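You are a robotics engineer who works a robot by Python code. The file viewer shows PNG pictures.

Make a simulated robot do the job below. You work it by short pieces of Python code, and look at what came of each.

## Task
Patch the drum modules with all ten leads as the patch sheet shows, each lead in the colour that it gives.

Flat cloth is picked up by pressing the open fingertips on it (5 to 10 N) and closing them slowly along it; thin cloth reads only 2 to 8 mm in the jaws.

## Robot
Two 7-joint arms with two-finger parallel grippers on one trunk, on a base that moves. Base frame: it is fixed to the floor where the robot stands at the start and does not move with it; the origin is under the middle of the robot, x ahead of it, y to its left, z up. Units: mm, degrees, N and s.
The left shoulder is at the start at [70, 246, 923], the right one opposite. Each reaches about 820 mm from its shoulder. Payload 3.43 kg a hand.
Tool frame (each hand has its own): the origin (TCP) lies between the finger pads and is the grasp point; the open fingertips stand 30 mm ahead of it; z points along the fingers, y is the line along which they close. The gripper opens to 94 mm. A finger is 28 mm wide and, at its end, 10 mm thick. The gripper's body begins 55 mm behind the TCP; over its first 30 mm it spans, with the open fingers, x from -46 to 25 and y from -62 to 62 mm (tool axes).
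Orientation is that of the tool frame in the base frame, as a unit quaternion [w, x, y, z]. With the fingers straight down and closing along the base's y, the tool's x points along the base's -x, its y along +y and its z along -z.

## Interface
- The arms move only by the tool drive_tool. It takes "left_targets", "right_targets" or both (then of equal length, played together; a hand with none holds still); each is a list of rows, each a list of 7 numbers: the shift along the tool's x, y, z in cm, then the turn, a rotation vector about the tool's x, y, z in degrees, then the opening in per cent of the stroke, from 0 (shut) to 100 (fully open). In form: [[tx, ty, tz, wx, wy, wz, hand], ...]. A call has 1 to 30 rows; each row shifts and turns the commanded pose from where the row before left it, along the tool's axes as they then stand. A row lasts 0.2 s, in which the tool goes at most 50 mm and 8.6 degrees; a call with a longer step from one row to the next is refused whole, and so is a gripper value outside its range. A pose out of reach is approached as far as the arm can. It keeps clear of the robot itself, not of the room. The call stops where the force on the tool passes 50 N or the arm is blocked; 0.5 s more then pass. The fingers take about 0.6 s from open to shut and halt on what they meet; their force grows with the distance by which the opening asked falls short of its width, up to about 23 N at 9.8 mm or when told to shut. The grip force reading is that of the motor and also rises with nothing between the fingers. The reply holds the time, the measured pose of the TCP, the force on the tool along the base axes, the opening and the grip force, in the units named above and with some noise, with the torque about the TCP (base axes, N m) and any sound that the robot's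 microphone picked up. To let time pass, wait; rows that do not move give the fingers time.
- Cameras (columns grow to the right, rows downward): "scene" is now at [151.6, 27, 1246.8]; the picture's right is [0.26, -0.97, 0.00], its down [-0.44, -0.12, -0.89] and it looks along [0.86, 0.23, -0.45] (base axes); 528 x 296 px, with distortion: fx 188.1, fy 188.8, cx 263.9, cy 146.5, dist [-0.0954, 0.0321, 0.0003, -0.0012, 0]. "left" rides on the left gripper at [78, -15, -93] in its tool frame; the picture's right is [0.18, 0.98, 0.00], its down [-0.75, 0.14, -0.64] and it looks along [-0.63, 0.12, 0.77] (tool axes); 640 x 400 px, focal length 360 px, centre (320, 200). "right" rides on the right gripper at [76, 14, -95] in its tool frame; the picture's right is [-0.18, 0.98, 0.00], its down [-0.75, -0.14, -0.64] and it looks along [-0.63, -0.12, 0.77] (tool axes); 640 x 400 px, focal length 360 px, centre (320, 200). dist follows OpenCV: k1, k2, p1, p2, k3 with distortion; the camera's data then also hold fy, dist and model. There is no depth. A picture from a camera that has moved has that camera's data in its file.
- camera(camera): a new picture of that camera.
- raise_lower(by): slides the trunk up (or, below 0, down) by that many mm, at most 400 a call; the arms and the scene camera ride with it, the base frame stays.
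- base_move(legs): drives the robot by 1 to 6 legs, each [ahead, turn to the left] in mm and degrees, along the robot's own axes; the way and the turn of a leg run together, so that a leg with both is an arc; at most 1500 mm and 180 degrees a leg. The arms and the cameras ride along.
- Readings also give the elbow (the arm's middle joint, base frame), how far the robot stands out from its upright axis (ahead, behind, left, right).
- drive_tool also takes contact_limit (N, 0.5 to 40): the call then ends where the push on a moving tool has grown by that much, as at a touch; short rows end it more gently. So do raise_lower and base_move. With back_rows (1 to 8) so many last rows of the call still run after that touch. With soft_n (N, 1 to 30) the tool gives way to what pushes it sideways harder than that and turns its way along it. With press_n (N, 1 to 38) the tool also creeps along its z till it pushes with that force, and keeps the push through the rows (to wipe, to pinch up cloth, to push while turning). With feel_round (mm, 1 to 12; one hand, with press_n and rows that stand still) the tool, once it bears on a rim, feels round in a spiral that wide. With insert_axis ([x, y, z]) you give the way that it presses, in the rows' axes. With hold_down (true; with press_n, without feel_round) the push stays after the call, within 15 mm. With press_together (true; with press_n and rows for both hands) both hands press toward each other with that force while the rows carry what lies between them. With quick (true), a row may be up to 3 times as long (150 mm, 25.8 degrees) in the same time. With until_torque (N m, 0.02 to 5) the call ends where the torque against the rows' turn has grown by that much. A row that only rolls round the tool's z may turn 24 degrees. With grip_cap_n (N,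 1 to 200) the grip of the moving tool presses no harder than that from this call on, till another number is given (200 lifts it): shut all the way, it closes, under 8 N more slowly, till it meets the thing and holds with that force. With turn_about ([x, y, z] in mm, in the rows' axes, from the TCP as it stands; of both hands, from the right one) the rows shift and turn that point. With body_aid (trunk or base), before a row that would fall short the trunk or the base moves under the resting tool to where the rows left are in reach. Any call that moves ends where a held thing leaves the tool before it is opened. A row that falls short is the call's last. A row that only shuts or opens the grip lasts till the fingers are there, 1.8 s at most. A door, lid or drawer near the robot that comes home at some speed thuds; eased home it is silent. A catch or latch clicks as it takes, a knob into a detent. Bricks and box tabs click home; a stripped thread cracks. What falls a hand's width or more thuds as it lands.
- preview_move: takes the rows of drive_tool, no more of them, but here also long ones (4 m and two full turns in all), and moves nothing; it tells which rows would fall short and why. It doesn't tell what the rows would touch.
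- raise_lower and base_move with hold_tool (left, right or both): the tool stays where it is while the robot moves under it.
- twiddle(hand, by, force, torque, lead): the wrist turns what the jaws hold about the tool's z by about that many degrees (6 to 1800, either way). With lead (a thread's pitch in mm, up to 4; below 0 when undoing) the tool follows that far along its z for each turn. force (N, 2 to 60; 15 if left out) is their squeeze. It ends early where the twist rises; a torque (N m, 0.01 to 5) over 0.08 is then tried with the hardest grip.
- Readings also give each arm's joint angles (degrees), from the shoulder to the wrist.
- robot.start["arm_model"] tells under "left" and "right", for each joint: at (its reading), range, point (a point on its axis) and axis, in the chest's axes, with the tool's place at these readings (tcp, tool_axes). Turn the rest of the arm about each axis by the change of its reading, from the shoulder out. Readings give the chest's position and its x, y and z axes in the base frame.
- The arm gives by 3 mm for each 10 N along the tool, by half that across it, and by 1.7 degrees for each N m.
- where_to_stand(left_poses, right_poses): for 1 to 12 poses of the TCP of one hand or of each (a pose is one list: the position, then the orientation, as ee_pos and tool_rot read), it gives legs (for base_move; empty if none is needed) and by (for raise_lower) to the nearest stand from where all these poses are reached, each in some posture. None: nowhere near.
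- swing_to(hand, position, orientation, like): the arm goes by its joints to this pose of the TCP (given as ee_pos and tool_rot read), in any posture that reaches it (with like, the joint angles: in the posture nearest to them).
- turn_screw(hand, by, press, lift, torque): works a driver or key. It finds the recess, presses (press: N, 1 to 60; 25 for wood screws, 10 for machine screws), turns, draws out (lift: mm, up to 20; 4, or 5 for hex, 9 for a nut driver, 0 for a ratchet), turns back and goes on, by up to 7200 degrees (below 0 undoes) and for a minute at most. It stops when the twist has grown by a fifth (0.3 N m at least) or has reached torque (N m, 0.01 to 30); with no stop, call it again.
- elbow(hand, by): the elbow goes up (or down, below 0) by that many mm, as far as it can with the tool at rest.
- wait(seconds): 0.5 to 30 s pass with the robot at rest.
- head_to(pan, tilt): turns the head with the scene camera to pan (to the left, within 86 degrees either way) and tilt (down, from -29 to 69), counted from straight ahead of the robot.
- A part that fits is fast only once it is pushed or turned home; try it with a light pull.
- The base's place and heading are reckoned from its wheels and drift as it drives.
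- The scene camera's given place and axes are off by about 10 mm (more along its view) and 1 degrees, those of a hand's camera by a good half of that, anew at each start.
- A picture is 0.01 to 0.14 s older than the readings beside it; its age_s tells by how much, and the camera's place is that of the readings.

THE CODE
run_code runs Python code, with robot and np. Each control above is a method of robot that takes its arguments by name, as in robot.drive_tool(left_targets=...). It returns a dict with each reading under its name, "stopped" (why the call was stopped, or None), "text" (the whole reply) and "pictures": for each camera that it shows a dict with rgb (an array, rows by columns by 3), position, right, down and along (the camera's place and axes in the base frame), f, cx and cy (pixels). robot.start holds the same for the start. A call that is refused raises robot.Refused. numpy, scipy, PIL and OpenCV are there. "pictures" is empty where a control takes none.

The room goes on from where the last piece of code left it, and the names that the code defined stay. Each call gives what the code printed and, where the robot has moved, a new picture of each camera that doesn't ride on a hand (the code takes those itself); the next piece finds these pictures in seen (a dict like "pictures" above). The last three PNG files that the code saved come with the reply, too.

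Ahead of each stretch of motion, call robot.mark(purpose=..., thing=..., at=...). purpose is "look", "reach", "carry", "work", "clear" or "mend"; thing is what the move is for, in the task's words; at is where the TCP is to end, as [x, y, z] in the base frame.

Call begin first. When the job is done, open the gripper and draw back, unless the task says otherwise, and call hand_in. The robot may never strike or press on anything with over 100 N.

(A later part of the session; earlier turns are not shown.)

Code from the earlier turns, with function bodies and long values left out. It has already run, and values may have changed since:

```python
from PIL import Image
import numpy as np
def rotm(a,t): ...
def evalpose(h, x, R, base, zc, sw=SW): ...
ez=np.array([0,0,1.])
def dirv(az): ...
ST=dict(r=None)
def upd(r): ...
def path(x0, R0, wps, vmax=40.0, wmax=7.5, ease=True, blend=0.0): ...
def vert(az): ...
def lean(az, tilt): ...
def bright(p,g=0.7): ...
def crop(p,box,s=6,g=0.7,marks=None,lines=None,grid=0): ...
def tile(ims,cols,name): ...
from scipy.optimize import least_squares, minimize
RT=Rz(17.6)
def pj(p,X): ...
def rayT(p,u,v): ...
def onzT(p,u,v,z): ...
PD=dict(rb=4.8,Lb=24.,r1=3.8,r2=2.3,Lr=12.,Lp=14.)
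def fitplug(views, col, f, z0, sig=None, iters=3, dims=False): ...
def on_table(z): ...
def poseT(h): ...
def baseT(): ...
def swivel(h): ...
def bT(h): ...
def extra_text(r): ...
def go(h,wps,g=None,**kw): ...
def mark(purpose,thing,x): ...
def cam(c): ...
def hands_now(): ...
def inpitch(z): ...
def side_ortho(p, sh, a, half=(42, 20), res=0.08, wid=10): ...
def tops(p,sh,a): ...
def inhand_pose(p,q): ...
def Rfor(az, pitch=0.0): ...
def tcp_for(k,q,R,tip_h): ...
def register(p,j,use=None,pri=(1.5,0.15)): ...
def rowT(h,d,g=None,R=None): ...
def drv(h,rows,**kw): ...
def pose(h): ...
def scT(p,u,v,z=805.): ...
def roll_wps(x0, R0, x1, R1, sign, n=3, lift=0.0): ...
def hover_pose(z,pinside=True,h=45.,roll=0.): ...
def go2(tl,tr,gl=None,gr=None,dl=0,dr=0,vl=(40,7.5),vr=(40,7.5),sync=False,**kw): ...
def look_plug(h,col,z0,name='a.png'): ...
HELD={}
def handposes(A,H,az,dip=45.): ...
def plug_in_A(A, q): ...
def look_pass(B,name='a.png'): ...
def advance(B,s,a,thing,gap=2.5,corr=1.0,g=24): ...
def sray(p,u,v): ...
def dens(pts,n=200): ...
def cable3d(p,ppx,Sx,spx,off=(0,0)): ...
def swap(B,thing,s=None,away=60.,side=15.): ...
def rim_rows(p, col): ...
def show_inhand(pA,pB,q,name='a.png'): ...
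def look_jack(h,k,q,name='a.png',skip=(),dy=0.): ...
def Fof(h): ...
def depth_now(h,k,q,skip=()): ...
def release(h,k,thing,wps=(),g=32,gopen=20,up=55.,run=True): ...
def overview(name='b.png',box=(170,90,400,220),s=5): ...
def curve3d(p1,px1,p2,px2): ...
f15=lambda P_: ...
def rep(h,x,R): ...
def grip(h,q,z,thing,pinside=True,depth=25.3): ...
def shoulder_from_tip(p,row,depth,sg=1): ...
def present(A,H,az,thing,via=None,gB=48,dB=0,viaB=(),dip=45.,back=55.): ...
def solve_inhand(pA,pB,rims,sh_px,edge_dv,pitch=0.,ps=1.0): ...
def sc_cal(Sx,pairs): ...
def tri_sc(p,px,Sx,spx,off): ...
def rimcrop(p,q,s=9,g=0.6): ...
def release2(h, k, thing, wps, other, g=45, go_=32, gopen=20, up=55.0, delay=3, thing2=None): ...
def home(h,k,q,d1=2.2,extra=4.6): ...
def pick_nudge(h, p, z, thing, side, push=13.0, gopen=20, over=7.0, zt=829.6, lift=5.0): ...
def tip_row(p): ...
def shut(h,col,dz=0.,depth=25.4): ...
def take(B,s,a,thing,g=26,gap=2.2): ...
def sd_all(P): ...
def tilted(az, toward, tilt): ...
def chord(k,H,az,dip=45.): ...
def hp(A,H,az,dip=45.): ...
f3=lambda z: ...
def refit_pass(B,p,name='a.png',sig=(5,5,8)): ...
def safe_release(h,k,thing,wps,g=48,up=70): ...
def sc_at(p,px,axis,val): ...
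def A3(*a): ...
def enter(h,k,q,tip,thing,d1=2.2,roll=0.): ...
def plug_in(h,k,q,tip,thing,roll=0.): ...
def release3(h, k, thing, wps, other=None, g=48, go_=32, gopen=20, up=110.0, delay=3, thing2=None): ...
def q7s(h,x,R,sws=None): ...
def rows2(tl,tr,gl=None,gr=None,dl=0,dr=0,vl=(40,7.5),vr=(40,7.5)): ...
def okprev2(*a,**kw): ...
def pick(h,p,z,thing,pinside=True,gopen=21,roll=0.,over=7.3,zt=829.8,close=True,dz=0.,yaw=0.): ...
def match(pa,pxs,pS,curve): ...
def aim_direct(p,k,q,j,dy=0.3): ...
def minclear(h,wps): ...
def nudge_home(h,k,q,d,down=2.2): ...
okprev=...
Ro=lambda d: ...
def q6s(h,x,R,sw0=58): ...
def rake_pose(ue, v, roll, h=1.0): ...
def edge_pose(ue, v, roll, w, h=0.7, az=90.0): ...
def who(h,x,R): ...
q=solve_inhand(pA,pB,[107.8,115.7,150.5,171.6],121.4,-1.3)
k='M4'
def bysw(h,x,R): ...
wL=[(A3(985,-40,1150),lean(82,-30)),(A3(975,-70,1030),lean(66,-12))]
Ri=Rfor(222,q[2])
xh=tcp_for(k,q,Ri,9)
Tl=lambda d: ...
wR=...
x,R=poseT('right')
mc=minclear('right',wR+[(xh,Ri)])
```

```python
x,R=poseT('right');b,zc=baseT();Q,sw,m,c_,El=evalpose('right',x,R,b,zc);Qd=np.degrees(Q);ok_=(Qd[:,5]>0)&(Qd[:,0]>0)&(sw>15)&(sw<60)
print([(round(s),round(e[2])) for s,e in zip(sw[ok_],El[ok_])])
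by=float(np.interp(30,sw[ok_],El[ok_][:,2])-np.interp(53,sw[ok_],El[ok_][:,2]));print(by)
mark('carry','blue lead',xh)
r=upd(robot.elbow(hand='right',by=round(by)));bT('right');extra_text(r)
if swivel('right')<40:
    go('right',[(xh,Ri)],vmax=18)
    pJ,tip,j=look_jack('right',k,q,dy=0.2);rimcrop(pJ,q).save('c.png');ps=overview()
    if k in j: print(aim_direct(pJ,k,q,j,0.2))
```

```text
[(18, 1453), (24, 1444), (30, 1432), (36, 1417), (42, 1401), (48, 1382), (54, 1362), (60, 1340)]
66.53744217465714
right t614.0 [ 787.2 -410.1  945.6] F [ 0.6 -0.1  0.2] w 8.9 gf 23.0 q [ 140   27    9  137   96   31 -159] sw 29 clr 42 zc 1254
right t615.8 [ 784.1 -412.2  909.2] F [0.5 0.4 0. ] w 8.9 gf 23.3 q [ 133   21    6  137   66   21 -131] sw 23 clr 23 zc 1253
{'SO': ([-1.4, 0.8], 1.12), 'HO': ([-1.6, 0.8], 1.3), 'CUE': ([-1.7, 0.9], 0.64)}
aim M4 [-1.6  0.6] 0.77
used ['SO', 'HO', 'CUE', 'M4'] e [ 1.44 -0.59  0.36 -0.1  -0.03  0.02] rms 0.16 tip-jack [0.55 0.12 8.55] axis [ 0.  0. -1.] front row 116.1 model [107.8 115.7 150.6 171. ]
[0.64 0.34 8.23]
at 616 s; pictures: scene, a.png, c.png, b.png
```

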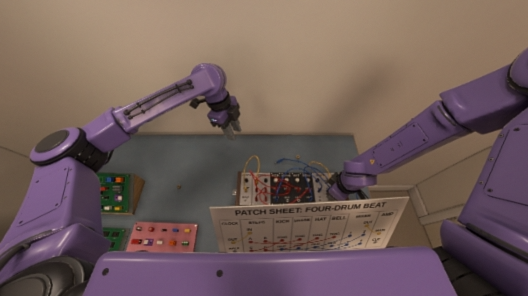

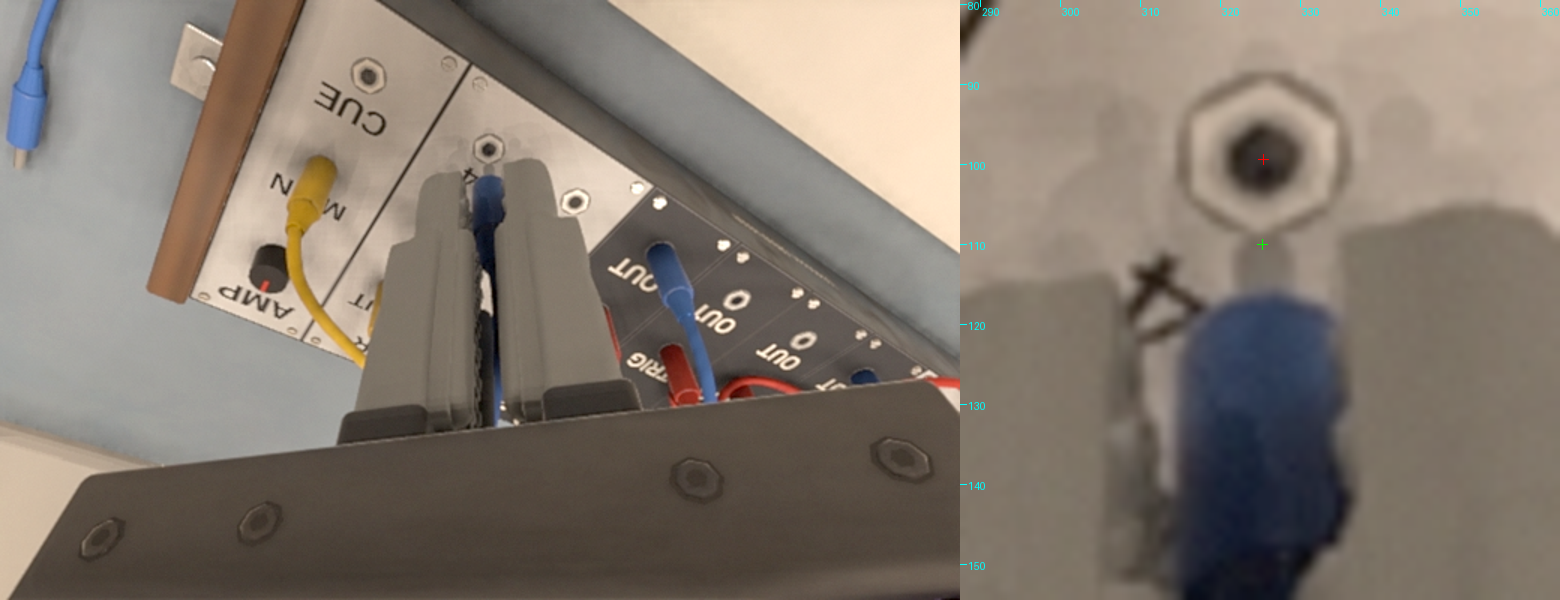

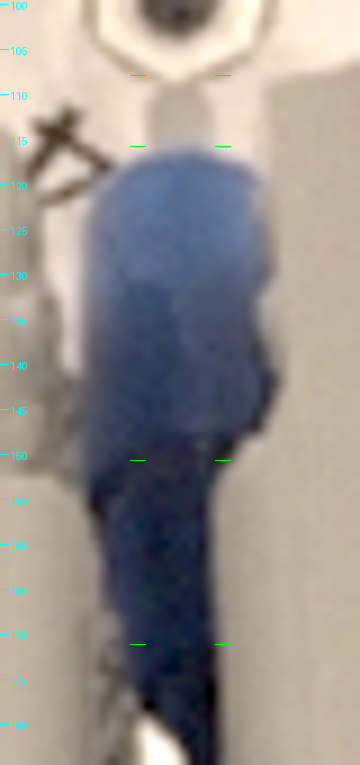

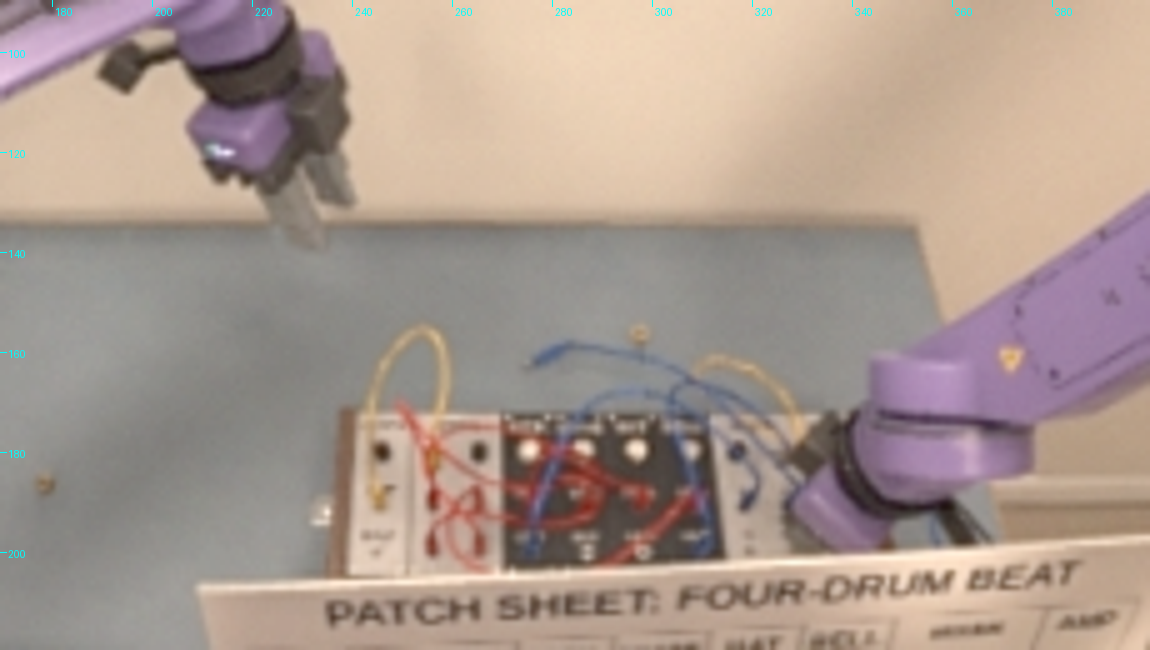

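```python
import inspect
ok=plug_in('right','M4',q,np.array([0.7,0.35,8.4]),'blue lead')
```

```text
right t617.6 [ 783.9 -411.9  899.9] F [-0.6  0.2 -0.4] w 8.9 gf 23.0 q [ 131   22    7  136   62   23 -128] sw 24 clr 24 zc 1253
  mean F [ 0.07 -0.17  0.12]
  tip-jack [-0.01 -0.41 -1.33] ['SO', 'HO', 'CUE'] front row 116.0
right t619.3 [ 782.9 -411.8  886.3] F [ 0.   1.4 14.3] w 8.9 gf 22.8 q [ 127   24    8  134   57   24 -126] sw 25 clr 28 zc 1254
   >> None ['heard: snap']
  mean F [ 1.09  0.64 14.14]
  tip-jack [ -0.09  -0.45 -14.32] ['HO', 'CUE'] front row 116.4
HOME
at 619 s; pictures: scene, c.png
```

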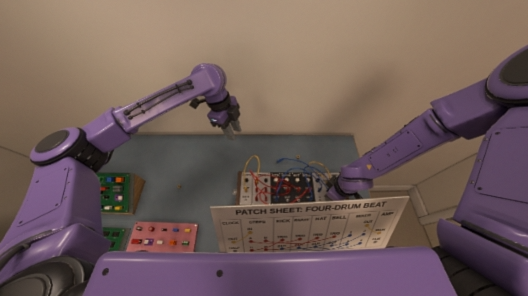

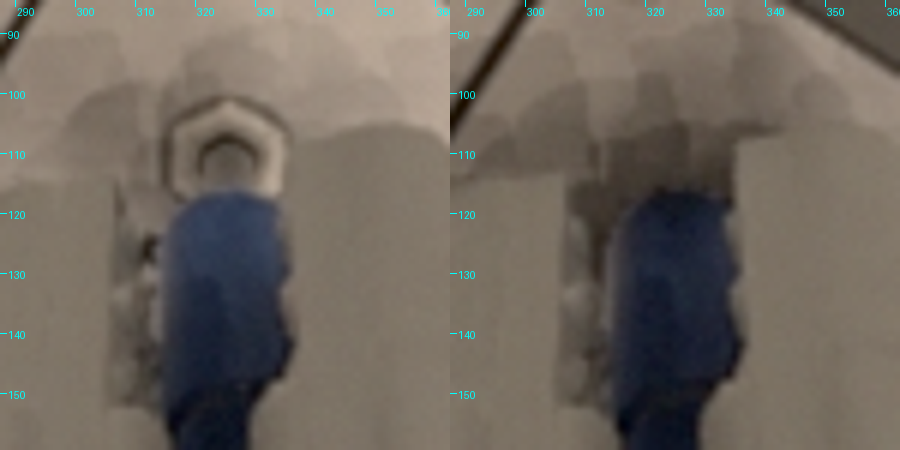

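```python
pl=cam('left');ps=cam('scene')
from PIL import Image
Image.fromarray(pl['rgb']).resize((1280,800),Image.LANCZOS).save('a.png')
crop(ps,(230,140,350,210),9,grid=10).save('b.png')
print(poseT('left'),poseT('right'))
```

```text
(array([ 972.91,  -69.15, 1031.06]), array([[ 0.4 ,  0.91, -0.09],
       [ 0.89, -0.41, -0.19],
       [-0.21, -0.  , -0.98]])) (array([ 782.9 , -411.83,  886.3 ]), array([[-0.74, -0.67,  0.03],
       [-0.67,  0.74,  0.02],
       [-0.03, -0.  , -1.  ]]))
at 619 s; pictures: a.png, b.png
```

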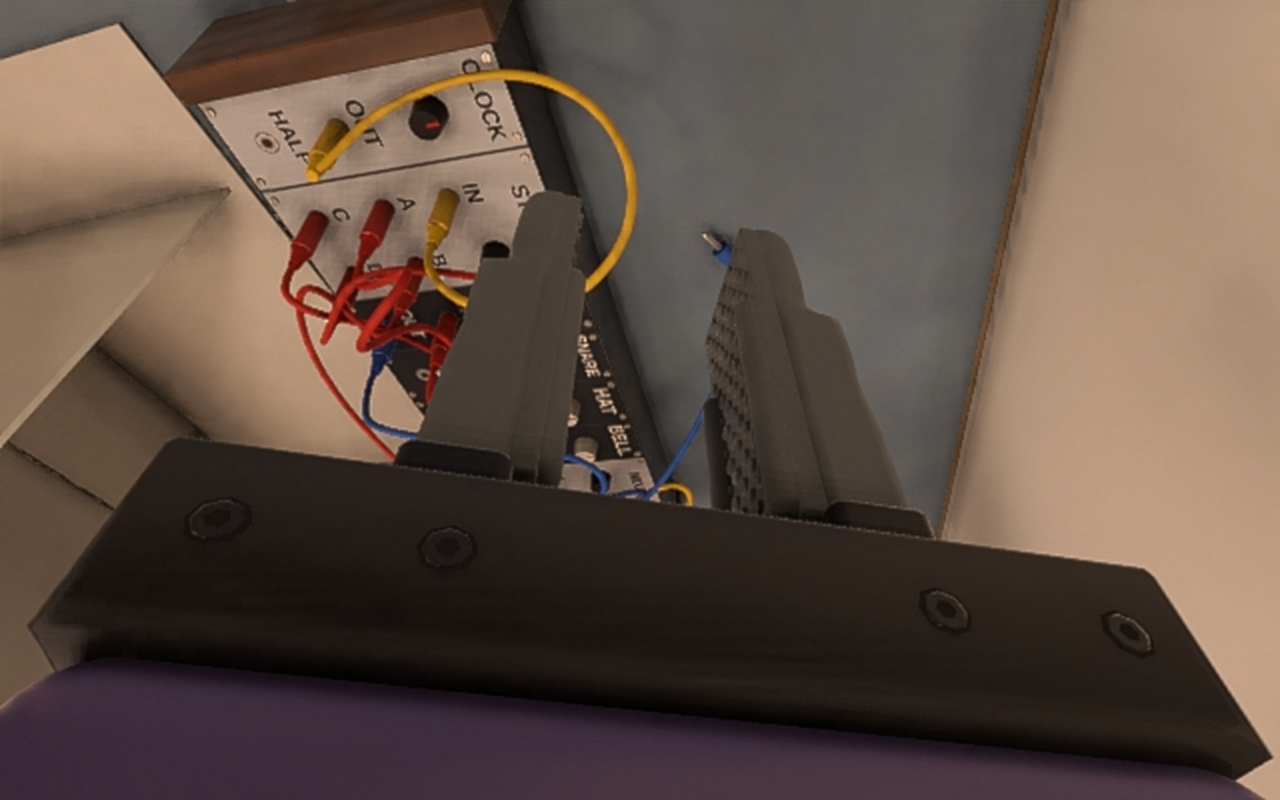

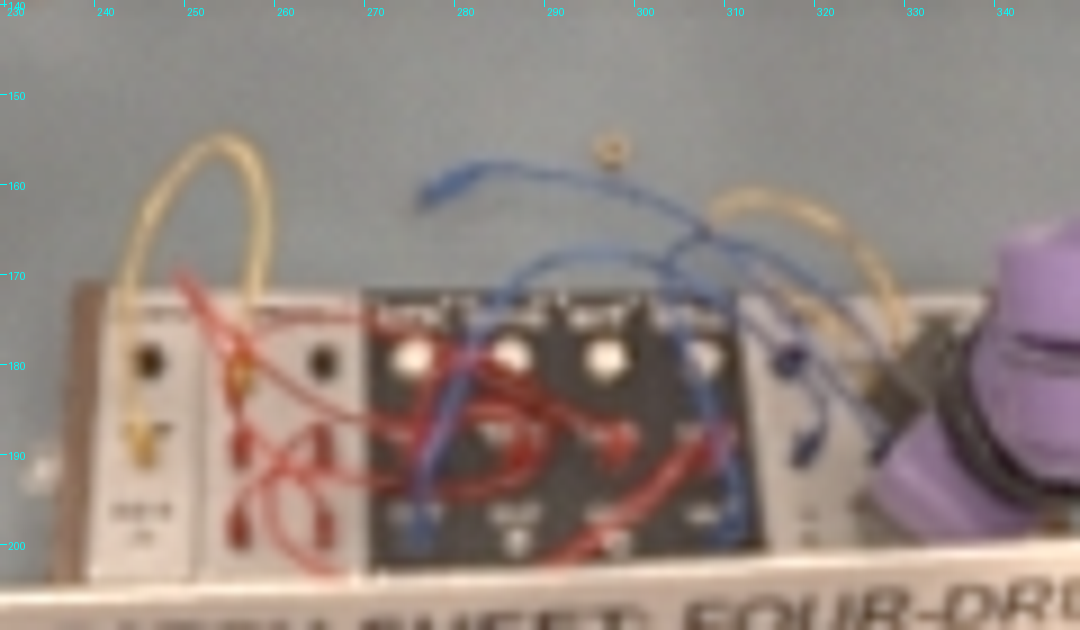

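```python
x,R=poseT('right')
H=np.array([905,-225,1017.]);
for Hh in [(905,-225,1017),(915,-235,1010),(910,-240,1020),(900,-235,1020)]:
    print(Hh,round(chord('M4',Hh,65,50)))
a,(xA,RA),(xB,RB)=hp('left',H,65,50)
print(a,xA,RA,xB,RB,sep='\n')
print('azB',np.degrees(np.arctan2(RB[1,0],RB[0,0])),'azA',np.degrees(np.arctan2(RA[1,0],RA[0,0])))
print(onzT(pl,351.5,117,803), scT(ps,275.5,163))
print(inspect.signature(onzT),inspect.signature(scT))
```

```text
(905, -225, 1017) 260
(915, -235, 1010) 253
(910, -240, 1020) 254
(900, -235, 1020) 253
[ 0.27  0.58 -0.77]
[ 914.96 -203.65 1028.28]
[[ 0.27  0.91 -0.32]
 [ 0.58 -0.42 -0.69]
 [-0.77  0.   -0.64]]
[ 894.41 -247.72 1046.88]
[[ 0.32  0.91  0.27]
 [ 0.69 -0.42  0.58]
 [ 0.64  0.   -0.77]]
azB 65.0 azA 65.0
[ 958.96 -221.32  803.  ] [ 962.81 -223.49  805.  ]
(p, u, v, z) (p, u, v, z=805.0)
at 619 s; pictures: none, as the robot has not moved
```

```python
x,R=poseT('right')
xw=np.array([870,-318,1105.])
w=[(x+[1,0,22],R),(x+[12,0,62],tilted(218,180,5)),(x+[38,6,118],tilted(200,180,8)),(np.array([848,-380,1055.]),tilted(160,150,8)),(np.array([866,-345,1090.]),tilted(112,75,22)),(xw,RB)]
okprev('right',w);print(minclear('right',w))
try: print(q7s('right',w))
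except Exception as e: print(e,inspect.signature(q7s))
```

```text
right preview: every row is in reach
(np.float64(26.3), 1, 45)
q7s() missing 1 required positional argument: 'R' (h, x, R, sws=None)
at 619 s; pictures: scene
```

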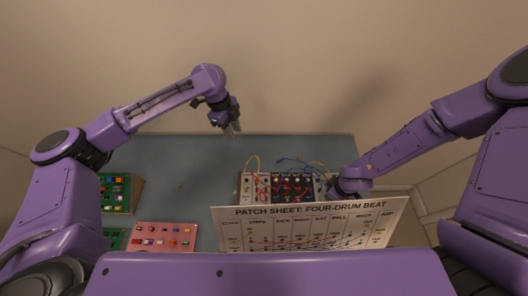

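```python
r=release3('right','M4','blue lead',w,None,g=48)
pr=cam('right');pl=cam('left');ps=cam('scene')
Image.fromarray(pr['rgb']).resize((1280,800),Image.LANCZOS).save('a.png')
Image.fromarray(pl['rgb']).resize((1280,800),Image.LANCZOS).save('b.png')
crop(ps,(230,140,350,210),9,grid=10).save('c.png')
```

```text
right preview: every row is in reach
right t625.3 [ 871.2 -317.7 1104.8] F [-0.   0.2  0.4] w 44.9 gf 0.0 q [163  48  11 138 136  21 -43] sw 49 clr 98 zc 1253
at 625 s; pictures: scene, a.png, b.png, c.png
```

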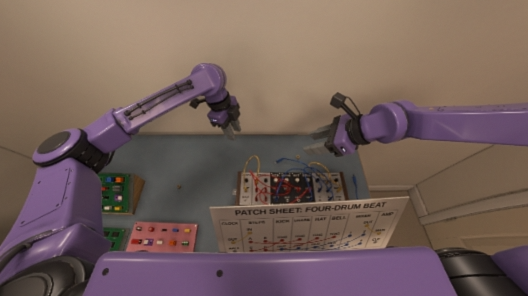

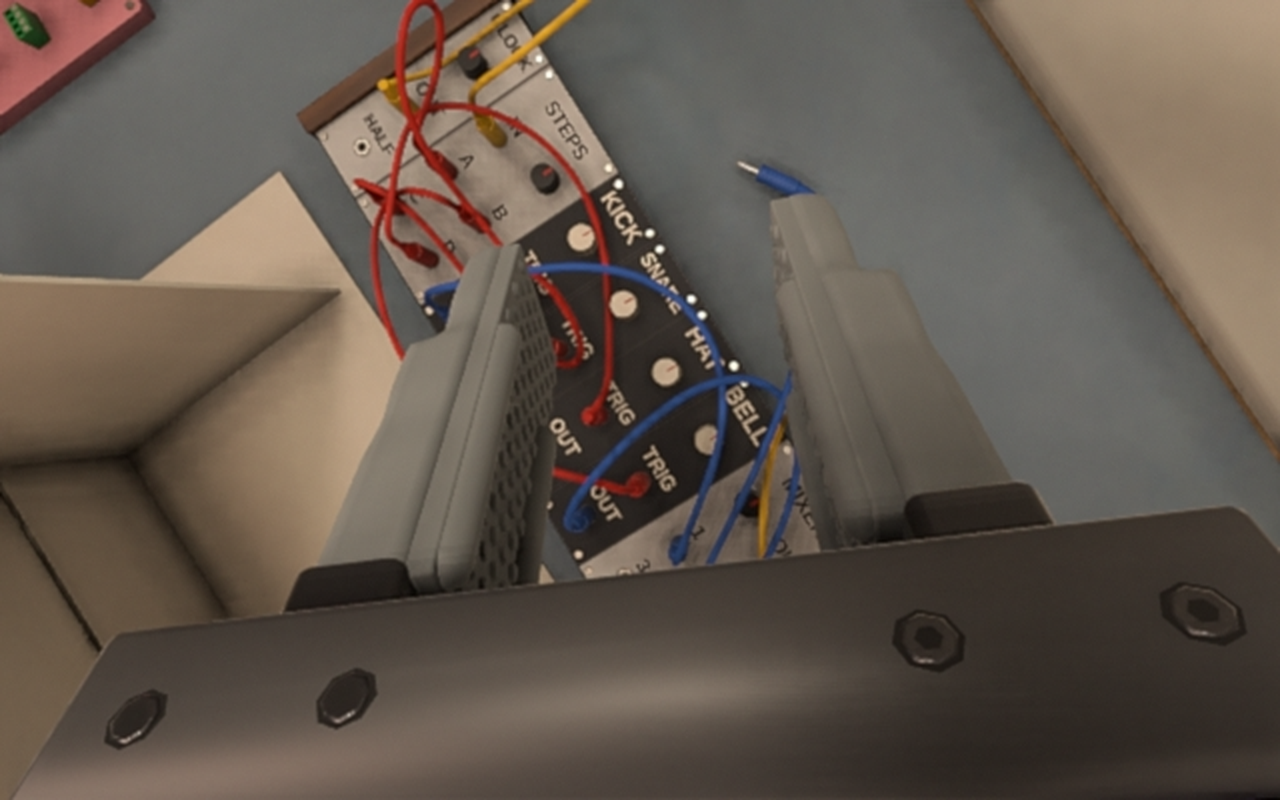

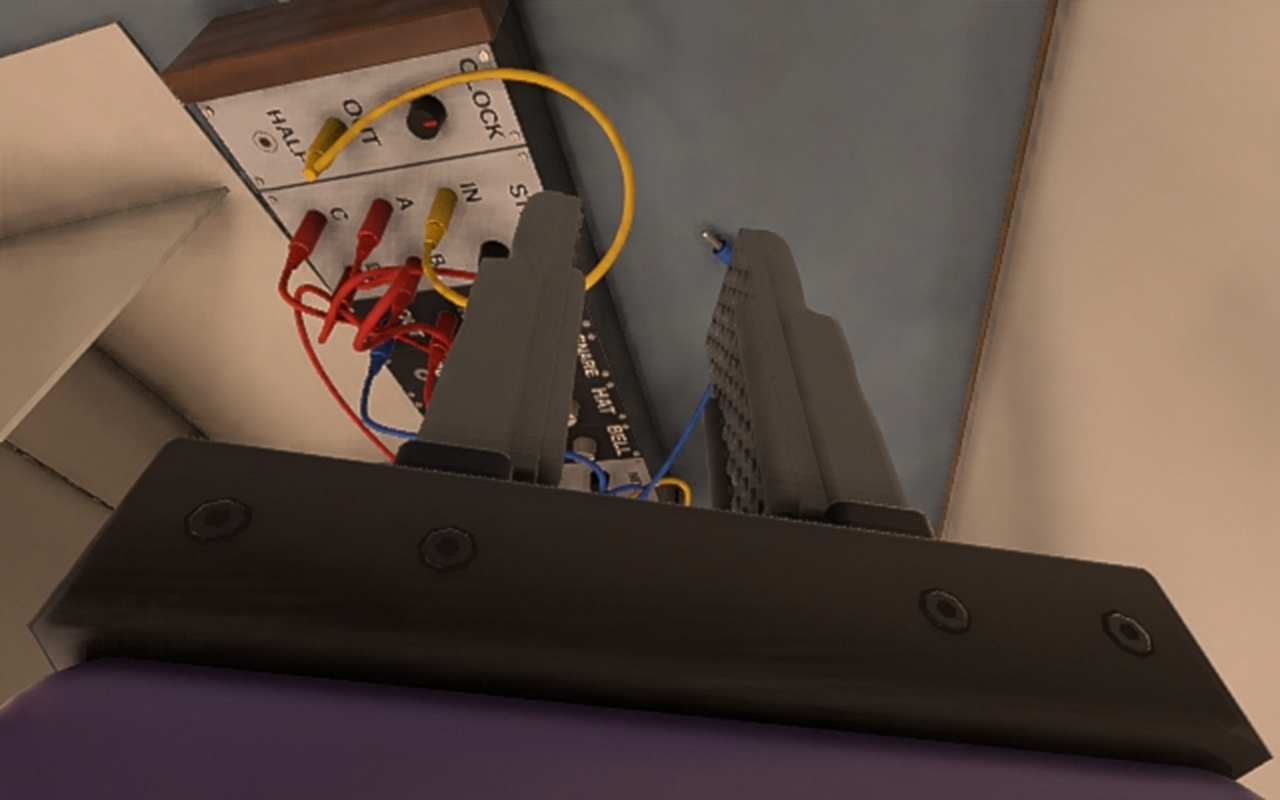

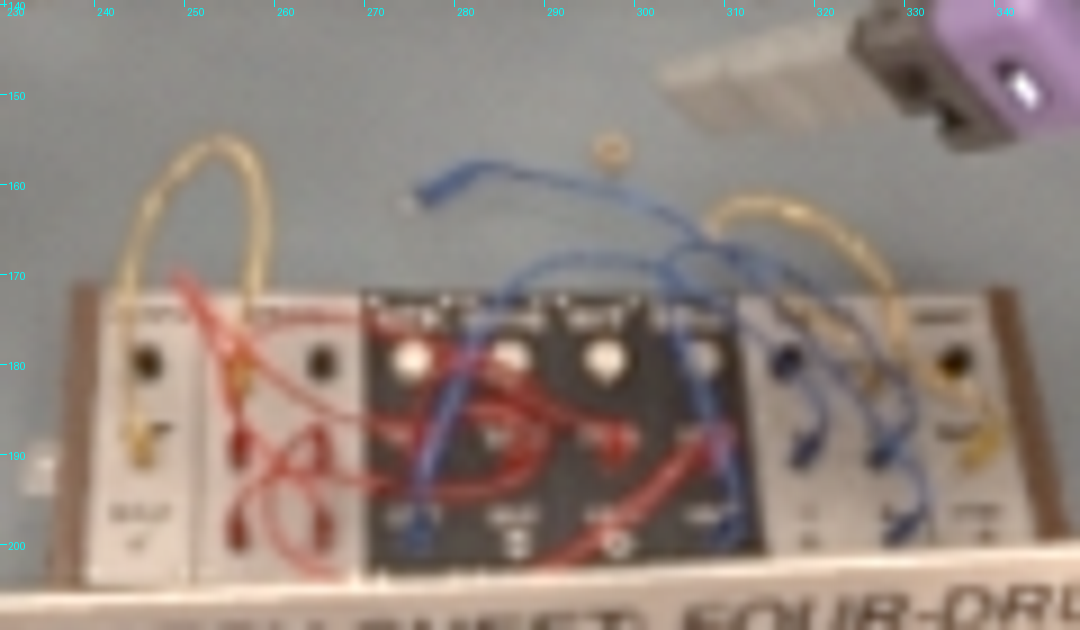

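```python
tile([crop(pr,(360,65,420,110),10,grid=10),crop(pl,(335,100,395,145),10,grid=10)],2,'a.png')
print(PD)
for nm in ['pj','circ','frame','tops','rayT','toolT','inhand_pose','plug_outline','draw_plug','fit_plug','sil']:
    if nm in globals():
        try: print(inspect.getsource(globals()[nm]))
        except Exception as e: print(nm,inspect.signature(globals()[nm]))
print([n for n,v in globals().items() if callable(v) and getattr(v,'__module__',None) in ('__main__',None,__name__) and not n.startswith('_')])
```

```text
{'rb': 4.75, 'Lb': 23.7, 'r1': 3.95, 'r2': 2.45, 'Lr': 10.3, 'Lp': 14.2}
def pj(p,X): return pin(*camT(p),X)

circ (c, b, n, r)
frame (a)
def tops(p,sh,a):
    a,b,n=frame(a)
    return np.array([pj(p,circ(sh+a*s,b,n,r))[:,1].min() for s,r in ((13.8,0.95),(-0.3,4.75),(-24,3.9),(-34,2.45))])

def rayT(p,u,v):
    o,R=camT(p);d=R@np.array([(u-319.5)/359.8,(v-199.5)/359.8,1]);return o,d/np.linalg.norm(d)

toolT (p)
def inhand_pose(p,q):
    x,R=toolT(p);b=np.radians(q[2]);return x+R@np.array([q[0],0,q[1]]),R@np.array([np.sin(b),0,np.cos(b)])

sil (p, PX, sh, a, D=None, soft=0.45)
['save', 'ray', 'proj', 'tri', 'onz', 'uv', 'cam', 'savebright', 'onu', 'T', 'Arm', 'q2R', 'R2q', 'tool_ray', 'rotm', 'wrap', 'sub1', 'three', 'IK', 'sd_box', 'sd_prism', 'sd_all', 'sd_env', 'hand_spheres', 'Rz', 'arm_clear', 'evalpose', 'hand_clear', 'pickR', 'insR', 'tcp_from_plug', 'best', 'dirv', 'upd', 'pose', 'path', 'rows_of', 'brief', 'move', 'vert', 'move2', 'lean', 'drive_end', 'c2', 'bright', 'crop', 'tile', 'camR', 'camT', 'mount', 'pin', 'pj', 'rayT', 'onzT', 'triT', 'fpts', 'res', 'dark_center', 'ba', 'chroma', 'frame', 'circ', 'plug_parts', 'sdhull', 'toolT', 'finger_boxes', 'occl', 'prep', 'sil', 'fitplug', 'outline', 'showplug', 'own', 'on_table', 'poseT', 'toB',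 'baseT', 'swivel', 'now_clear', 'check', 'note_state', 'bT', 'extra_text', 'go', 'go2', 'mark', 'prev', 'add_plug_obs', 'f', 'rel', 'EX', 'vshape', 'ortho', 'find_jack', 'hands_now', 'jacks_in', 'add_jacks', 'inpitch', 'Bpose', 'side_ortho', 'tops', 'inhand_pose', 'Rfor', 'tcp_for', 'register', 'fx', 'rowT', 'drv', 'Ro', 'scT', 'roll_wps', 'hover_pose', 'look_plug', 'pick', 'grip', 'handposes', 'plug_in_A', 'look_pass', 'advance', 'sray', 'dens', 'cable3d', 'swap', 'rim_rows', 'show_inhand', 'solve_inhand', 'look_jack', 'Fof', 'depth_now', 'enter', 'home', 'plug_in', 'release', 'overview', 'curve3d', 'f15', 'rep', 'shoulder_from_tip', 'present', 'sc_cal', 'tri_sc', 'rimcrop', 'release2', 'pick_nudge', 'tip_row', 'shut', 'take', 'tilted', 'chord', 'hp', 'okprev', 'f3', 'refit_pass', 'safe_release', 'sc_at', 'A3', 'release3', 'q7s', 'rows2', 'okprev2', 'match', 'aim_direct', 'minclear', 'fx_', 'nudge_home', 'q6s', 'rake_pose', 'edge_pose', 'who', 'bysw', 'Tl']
at 625 s; pictures: a.png
```

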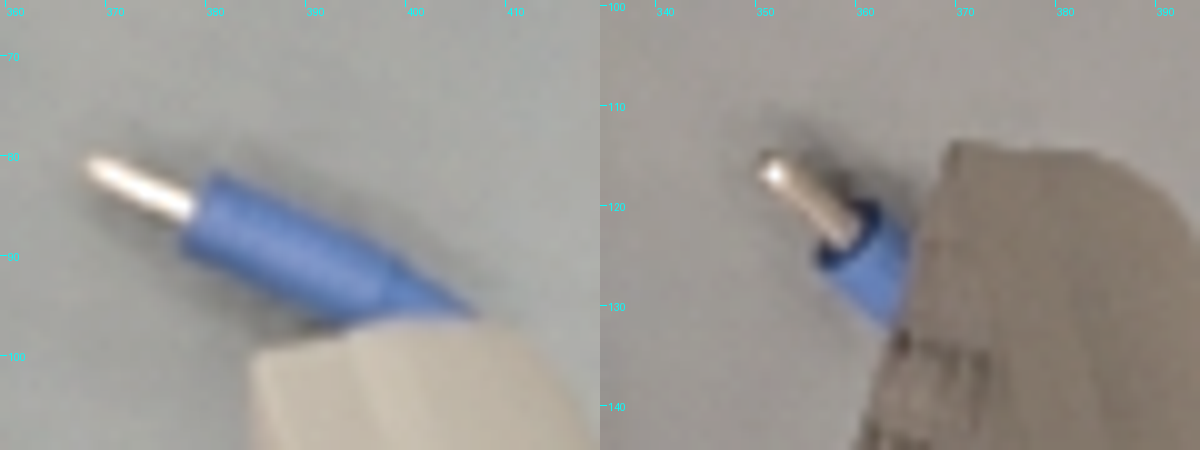

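```python
def adir(az,pit): return np.cos(np.radians(pit))*dirv(az)-np.sin(np.radians(pit))*ez
def ff(z):
    s=z[:3];a=adir(z[3],z[4]);d=z[5:8]
    r=pj(pr,np.array([s+a*14,s,s-a*23.7])+d)-np.array([[368.4,80.7],[379.3,85.9],[397.5,93.8]])
    l=pj(pl,np.array([s+a*14,s]))-np.array([[351.2,115.8],[359.3,123.0]])
    return np.r_[r.ravel()/0.5,l.ravel()/0.5,d/3]
s=least_squares(ff,[965,-233,808,125,15,0,0,0]);print(s.x,s.fun)
J=s.jac;print(np.sqrt(np.diag(np.linalg.inv(J.T@J))))
print(on_table([965,-233,125]))
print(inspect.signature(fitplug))
```

```text
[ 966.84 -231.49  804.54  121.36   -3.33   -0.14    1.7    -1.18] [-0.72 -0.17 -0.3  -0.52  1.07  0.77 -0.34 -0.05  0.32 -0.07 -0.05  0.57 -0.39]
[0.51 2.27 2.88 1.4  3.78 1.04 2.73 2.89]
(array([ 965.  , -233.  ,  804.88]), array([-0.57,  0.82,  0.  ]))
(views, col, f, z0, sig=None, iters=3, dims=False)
at 625 s; pictures: none, as the robot has not moved
```

```python
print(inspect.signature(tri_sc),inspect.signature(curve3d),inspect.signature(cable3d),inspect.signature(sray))
# yellow loop: intersect left-camera samples with the scene curve
sc=np.array([[243.5,176],[244,168],[246,162],[249.5,157],[253.5,155],[257,157.5],[258.7,163],[258.2,171]])
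scd=np.array([np.interp(np.linspace(0,7,141),np.arange(8),sc[:,i]) for i in (0,1)]).T
for px in [(225,41),(255,38),(285,47),(305,66),(315,95),(311,120),(297,141)]:
    o,d=rayT(pl,*px);best_=None
    for u_,v_ in scd:
        a0=scT(ps,u_,v_,800);a1=scT(ps,u_,v_,1000);e=(a1-a0)/np.linalg.norm(a1-a0)
        n=np.cross(d,e);dist=abs((a0-o)@n)/np.linalg.norm(n)
        t=np.linalg.lstsq(np.c_[d,-e],a0-o,rcond=None)[0][0]
        if best_ is None or dist<best_[0]: best_=(dist,o+t*d)
    print(px,round(best_[0],1),best_[1].round())
z0=np.array([967,-231.5,121.])
for yaw in (0,-10,-20):
    xh,Rh=hover_pose(z0+[0,0,yaw],h=45);print(yaw,xh.round(),who('left',xh-[0,0,45],Rh),q7s('left',xh-[0,0,45],Rh))
```

```text
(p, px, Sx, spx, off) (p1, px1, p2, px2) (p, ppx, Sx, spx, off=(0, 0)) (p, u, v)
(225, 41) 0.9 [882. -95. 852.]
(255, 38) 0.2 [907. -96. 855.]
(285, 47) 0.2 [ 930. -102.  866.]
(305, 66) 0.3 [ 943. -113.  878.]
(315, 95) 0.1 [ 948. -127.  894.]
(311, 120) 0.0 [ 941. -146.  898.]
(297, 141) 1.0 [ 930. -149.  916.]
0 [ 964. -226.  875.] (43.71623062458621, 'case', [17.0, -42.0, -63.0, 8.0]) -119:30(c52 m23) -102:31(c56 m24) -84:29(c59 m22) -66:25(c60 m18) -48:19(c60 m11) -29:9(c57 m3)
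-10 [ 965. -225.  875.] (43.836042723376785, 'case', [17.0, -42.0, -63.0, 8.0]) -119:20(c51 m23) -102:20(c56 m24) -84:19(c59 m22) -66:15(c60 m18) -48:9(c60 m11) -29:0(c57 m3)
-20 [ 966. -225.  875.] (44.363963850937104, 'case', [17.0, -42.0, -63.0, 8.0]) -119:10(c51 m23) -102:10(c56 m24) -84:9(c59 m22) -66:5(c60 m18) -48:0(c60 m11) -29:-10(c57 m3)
at 625 s; pictures: none, as the robot has not moved
```

```python
xh,Rh=hover_pose(z0+[0,0,-10],h=45)
x,R=poseT('left')
w=[(np.array([975,-185,945.]),lean(97,-5)),(xh,Rh)]
okprev('left',w);print(minclear('left',w))
mark('reach','blue lead',xh)
go('left',w,g=22)
pP,zP=look_plug('left','b',z0);print(zP)
```

```text
left preview: every row is in reach
(np.float64(69.1), 0, 17)
left t627.4 [ 964.9 -228.2  873.1] F [0.7 0.1 0.4] w 21.1 gf 0.1 q [ 69   3  85  66 -80 -92  24] sw -98 clr 67 zc 1253
plug [ 966.7  -234.64  121.01] rms 0.138 moved [-0.3  -3.14  0.01]
[ 966.7  -234.64  121.01]
at 627 s; pictures: scene, a.png
```

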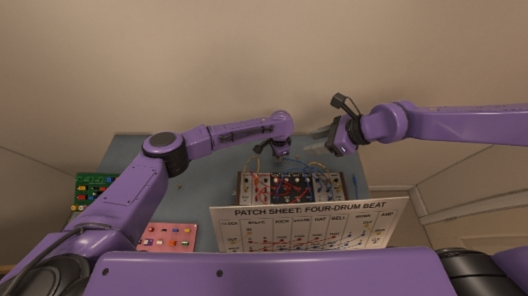

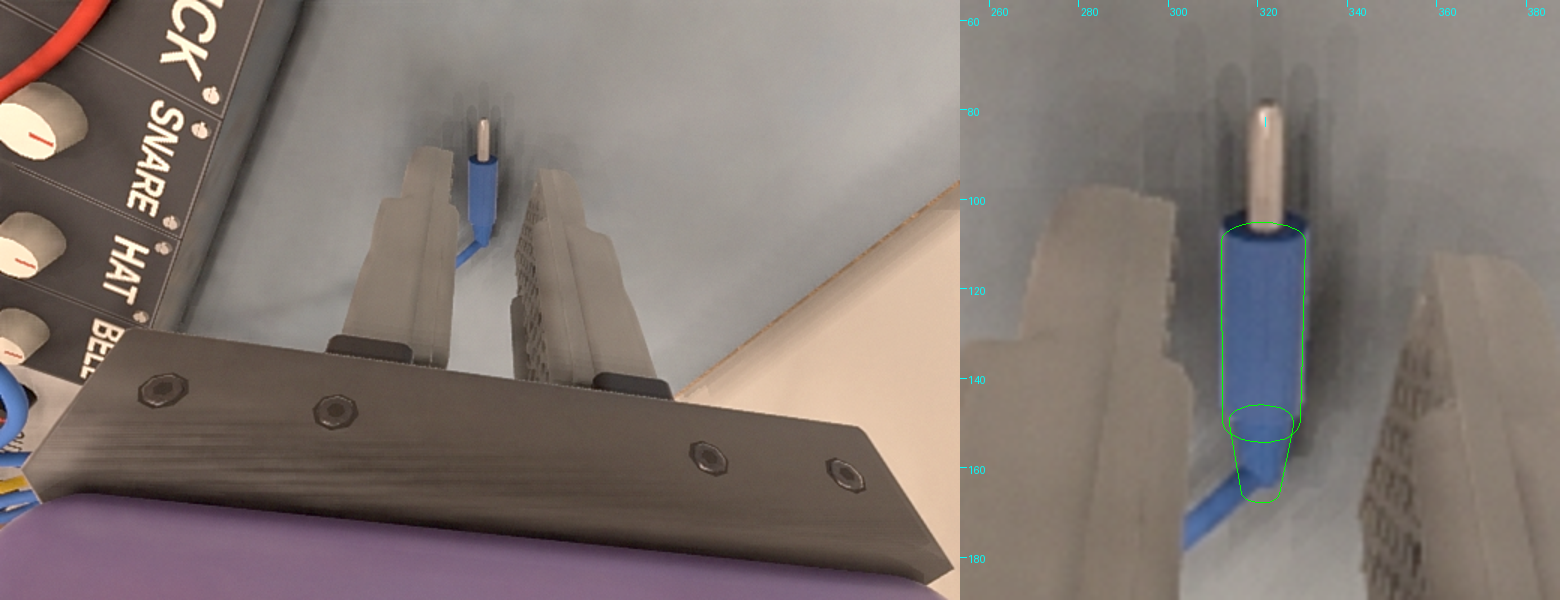

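```python
zP2=zP+np.r_[dirv(zP[2])[:2]*0.8,0]
c=pick('left',pP,zP2,'blue lead',gopen=22,over=7.3,yaw=-4)
print(tip_row(c))
```

```text
left t628.7 [ 964.9 -224.7  831.5] F [ 0.5  0.6 -0.5] w 21.1 gf 0.0 q [ 66   1  83  61 -83 -86  26] sw -98 clr 56 zc 1251
in hand [-10.94  -1.61  25.6 ] axis [ 1.   -0.06  0.  ] rms 0.166
left t629.6 [ 963.9 -224.4  830.8] F [ 0.  -0.5 -0.5] w 8.9 gf 23.7 q [ 66   1  83  61 -83 -86  26] sw -98 clr 57 zc 1251
<PIL.Image.Image image mode=RGB size=480x560 at 0x7F034D640550>
at 630 s; pictures: scene, a.png
```

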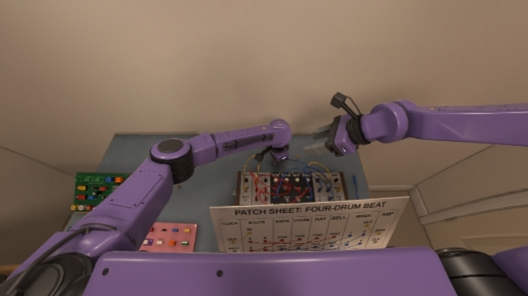

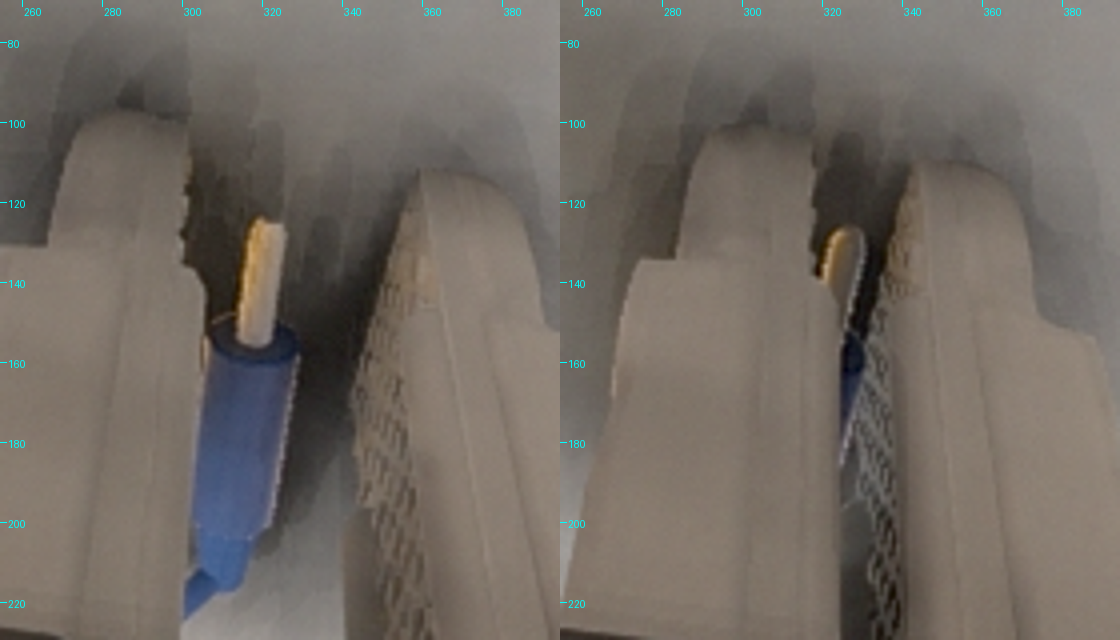

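```python
for row in (118,122,125.5,130): print(row,shoulder_from_tip(c,row,26.0))
HELD['left']['s']=np.array([shoulder_from_tip(c,125.6,26.0),0,26.0]);print(HELD)
H=np.array([907,-232,1017.]);print(chord('M4',H,65,50))
a,n,(xA,RA),(xB,RB)=handposes('left',H,65,50);x,R=poseT('left')
print(xA,xB)
via=[(x+[-3,-3,45],R),(np.array([942,-222,950.]),lean(92,-26))]
okprev('left',via+[(xA,RA)]);print(minclear('left',via+[(xA,RA)]))
okprev('right',[(xB-55*a,RB)])
print(lean(92,-26))
```

```text
118 -3.679833295176891
122 -5.42146078730163
125.5 -6.9677849304301205
130 -8.987365005988295
{'left': {'s': array([-7.01,  0.  , 26.  ]), 'sg': 1, 'col': 'b'}}
256.01912990588596
[ 917.32 -209.86 1028.34] [ 896.41 -254.72 1046.88]
left preview: every row is in reach
(np.float64(51.6), 0, 22)
right preview: every row is in reach
[[-0.03  1.    0.02]
 [ 0.9   0.03 -0.44]
 [-0.44 -0.   -0.9 ]]
at 630 s; pictures: scene
```

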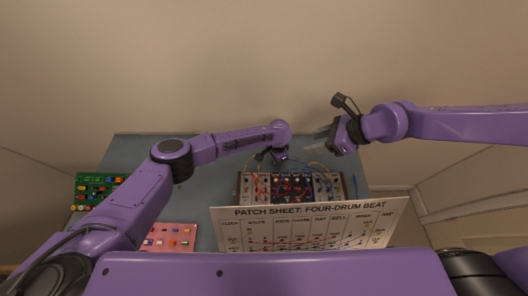

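```python
pB,s_,a_=present('left',H,65,'blue lead',via=via,dB=4,dip=50);print(s_,a_)
```

```text
left preview: every row is in reach
right preview: every row is in reach
left t632.8 [ 915.8 -209.1 1027.9] F [ 0.1 -0.  -0.3] w 8.9 gf 23.2 q [ 60  30 110  93 -48 -82 -40] sw -113 clr 86 zc 1252
right t632.8 [ 883.1 -286.5 1088.4] F [ 0.9  0.  -0.2] w 44.9 gf 0.0 q [153  42  19 136 135  13 -34] sw 45 clr 97 zc 1252
offset [ 0.67 -1.57] rms 0.059 in taker [ 1.67 -2.96 94.61] [ 0. -0.  1.]
[ 906.77 -228.99 1017.06] [ 0.27  0.58 -0.77]
at 633 s; pictures: scene, a.png
```

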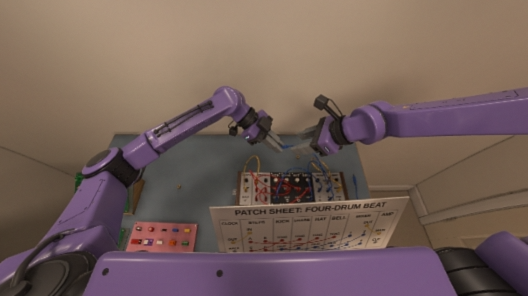

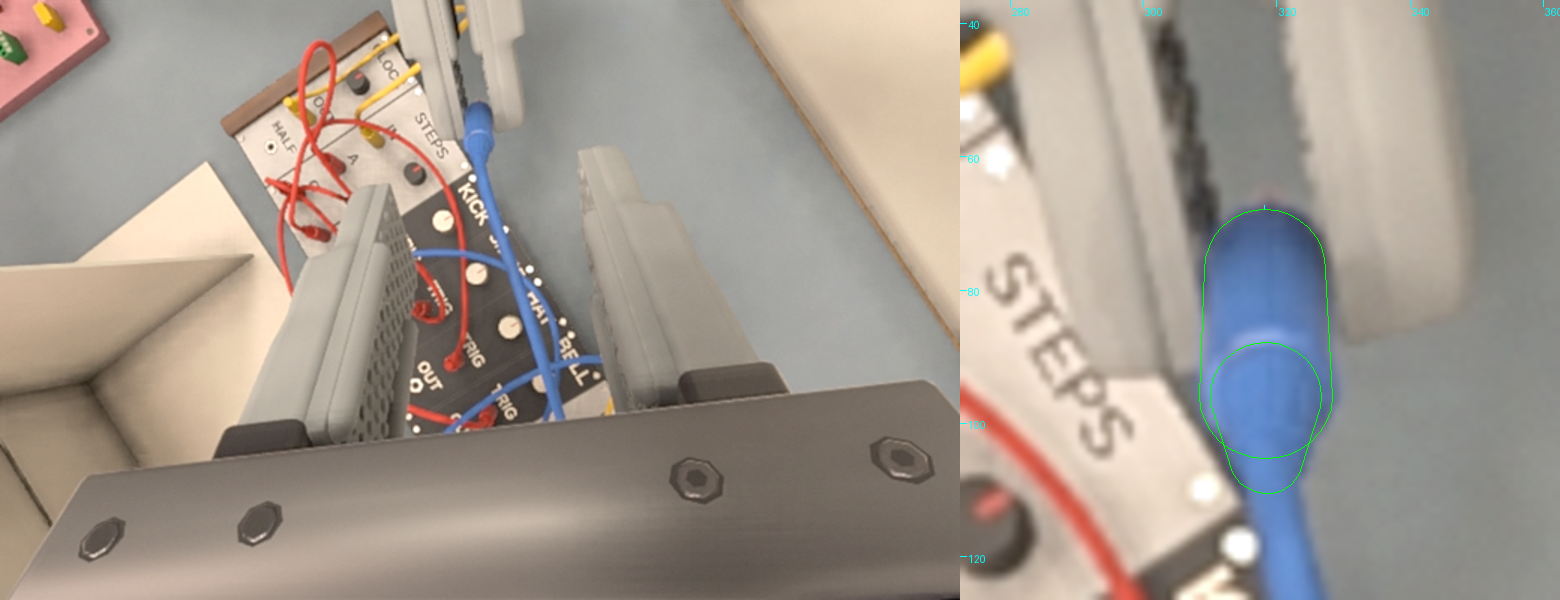

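```python
pA,pB=take('right',s_,a_,'blue lead',gap=3.2)
```

```text
right t634.2 [ 894.6 -252.1 1048.9] F [-0.1  0.6 -0.5] w 24.0 gf 0.0 q [142  30  24 131 138   2 -27] sw 39 clr 93 zc 1252
offset [-0.05 -1.49] rms 0.096 in taker [-0.63  0.56 41.2 ] [ 0. -0.  1.]
right t635.2 [ 895.7 -252.2 1047.7] F [0.2 0.  0.5] w 8.7 gf 23.1 q [142  31  24 131 137   2 -27] sw 39 clr 93 zc 1252
left t636.9 [ 940.4 -159.7 1055.4] F [ 0.2 -0.5 -0.5] w 29.7 gf 0.0 q [ 63  35 113  92 -40 -89 -41] sw -111 clr 61 zc 1251
right t636.9 [ 895.9 -252.3 1048.9] F [-0.   0.6  0.1] w 8.7 gf 23.2 q [142  31  24 131 137   2 -27] sw 39 clr 93 zc 1251
(np.float64(119.51261303167576), 326)
A finger marks [[293.3560548306524, 149.82906933057268], [325.46728578908795, 155.14814693703434], [295.9947916034595, 125.53551698266942], [324.9439559576078, 130.57150983866975]] A shoulder [313.28 123.61] B rims [112.19 119.41 153.16 173.07]
at 637 s; pictures: scene, b.png, a.png
```

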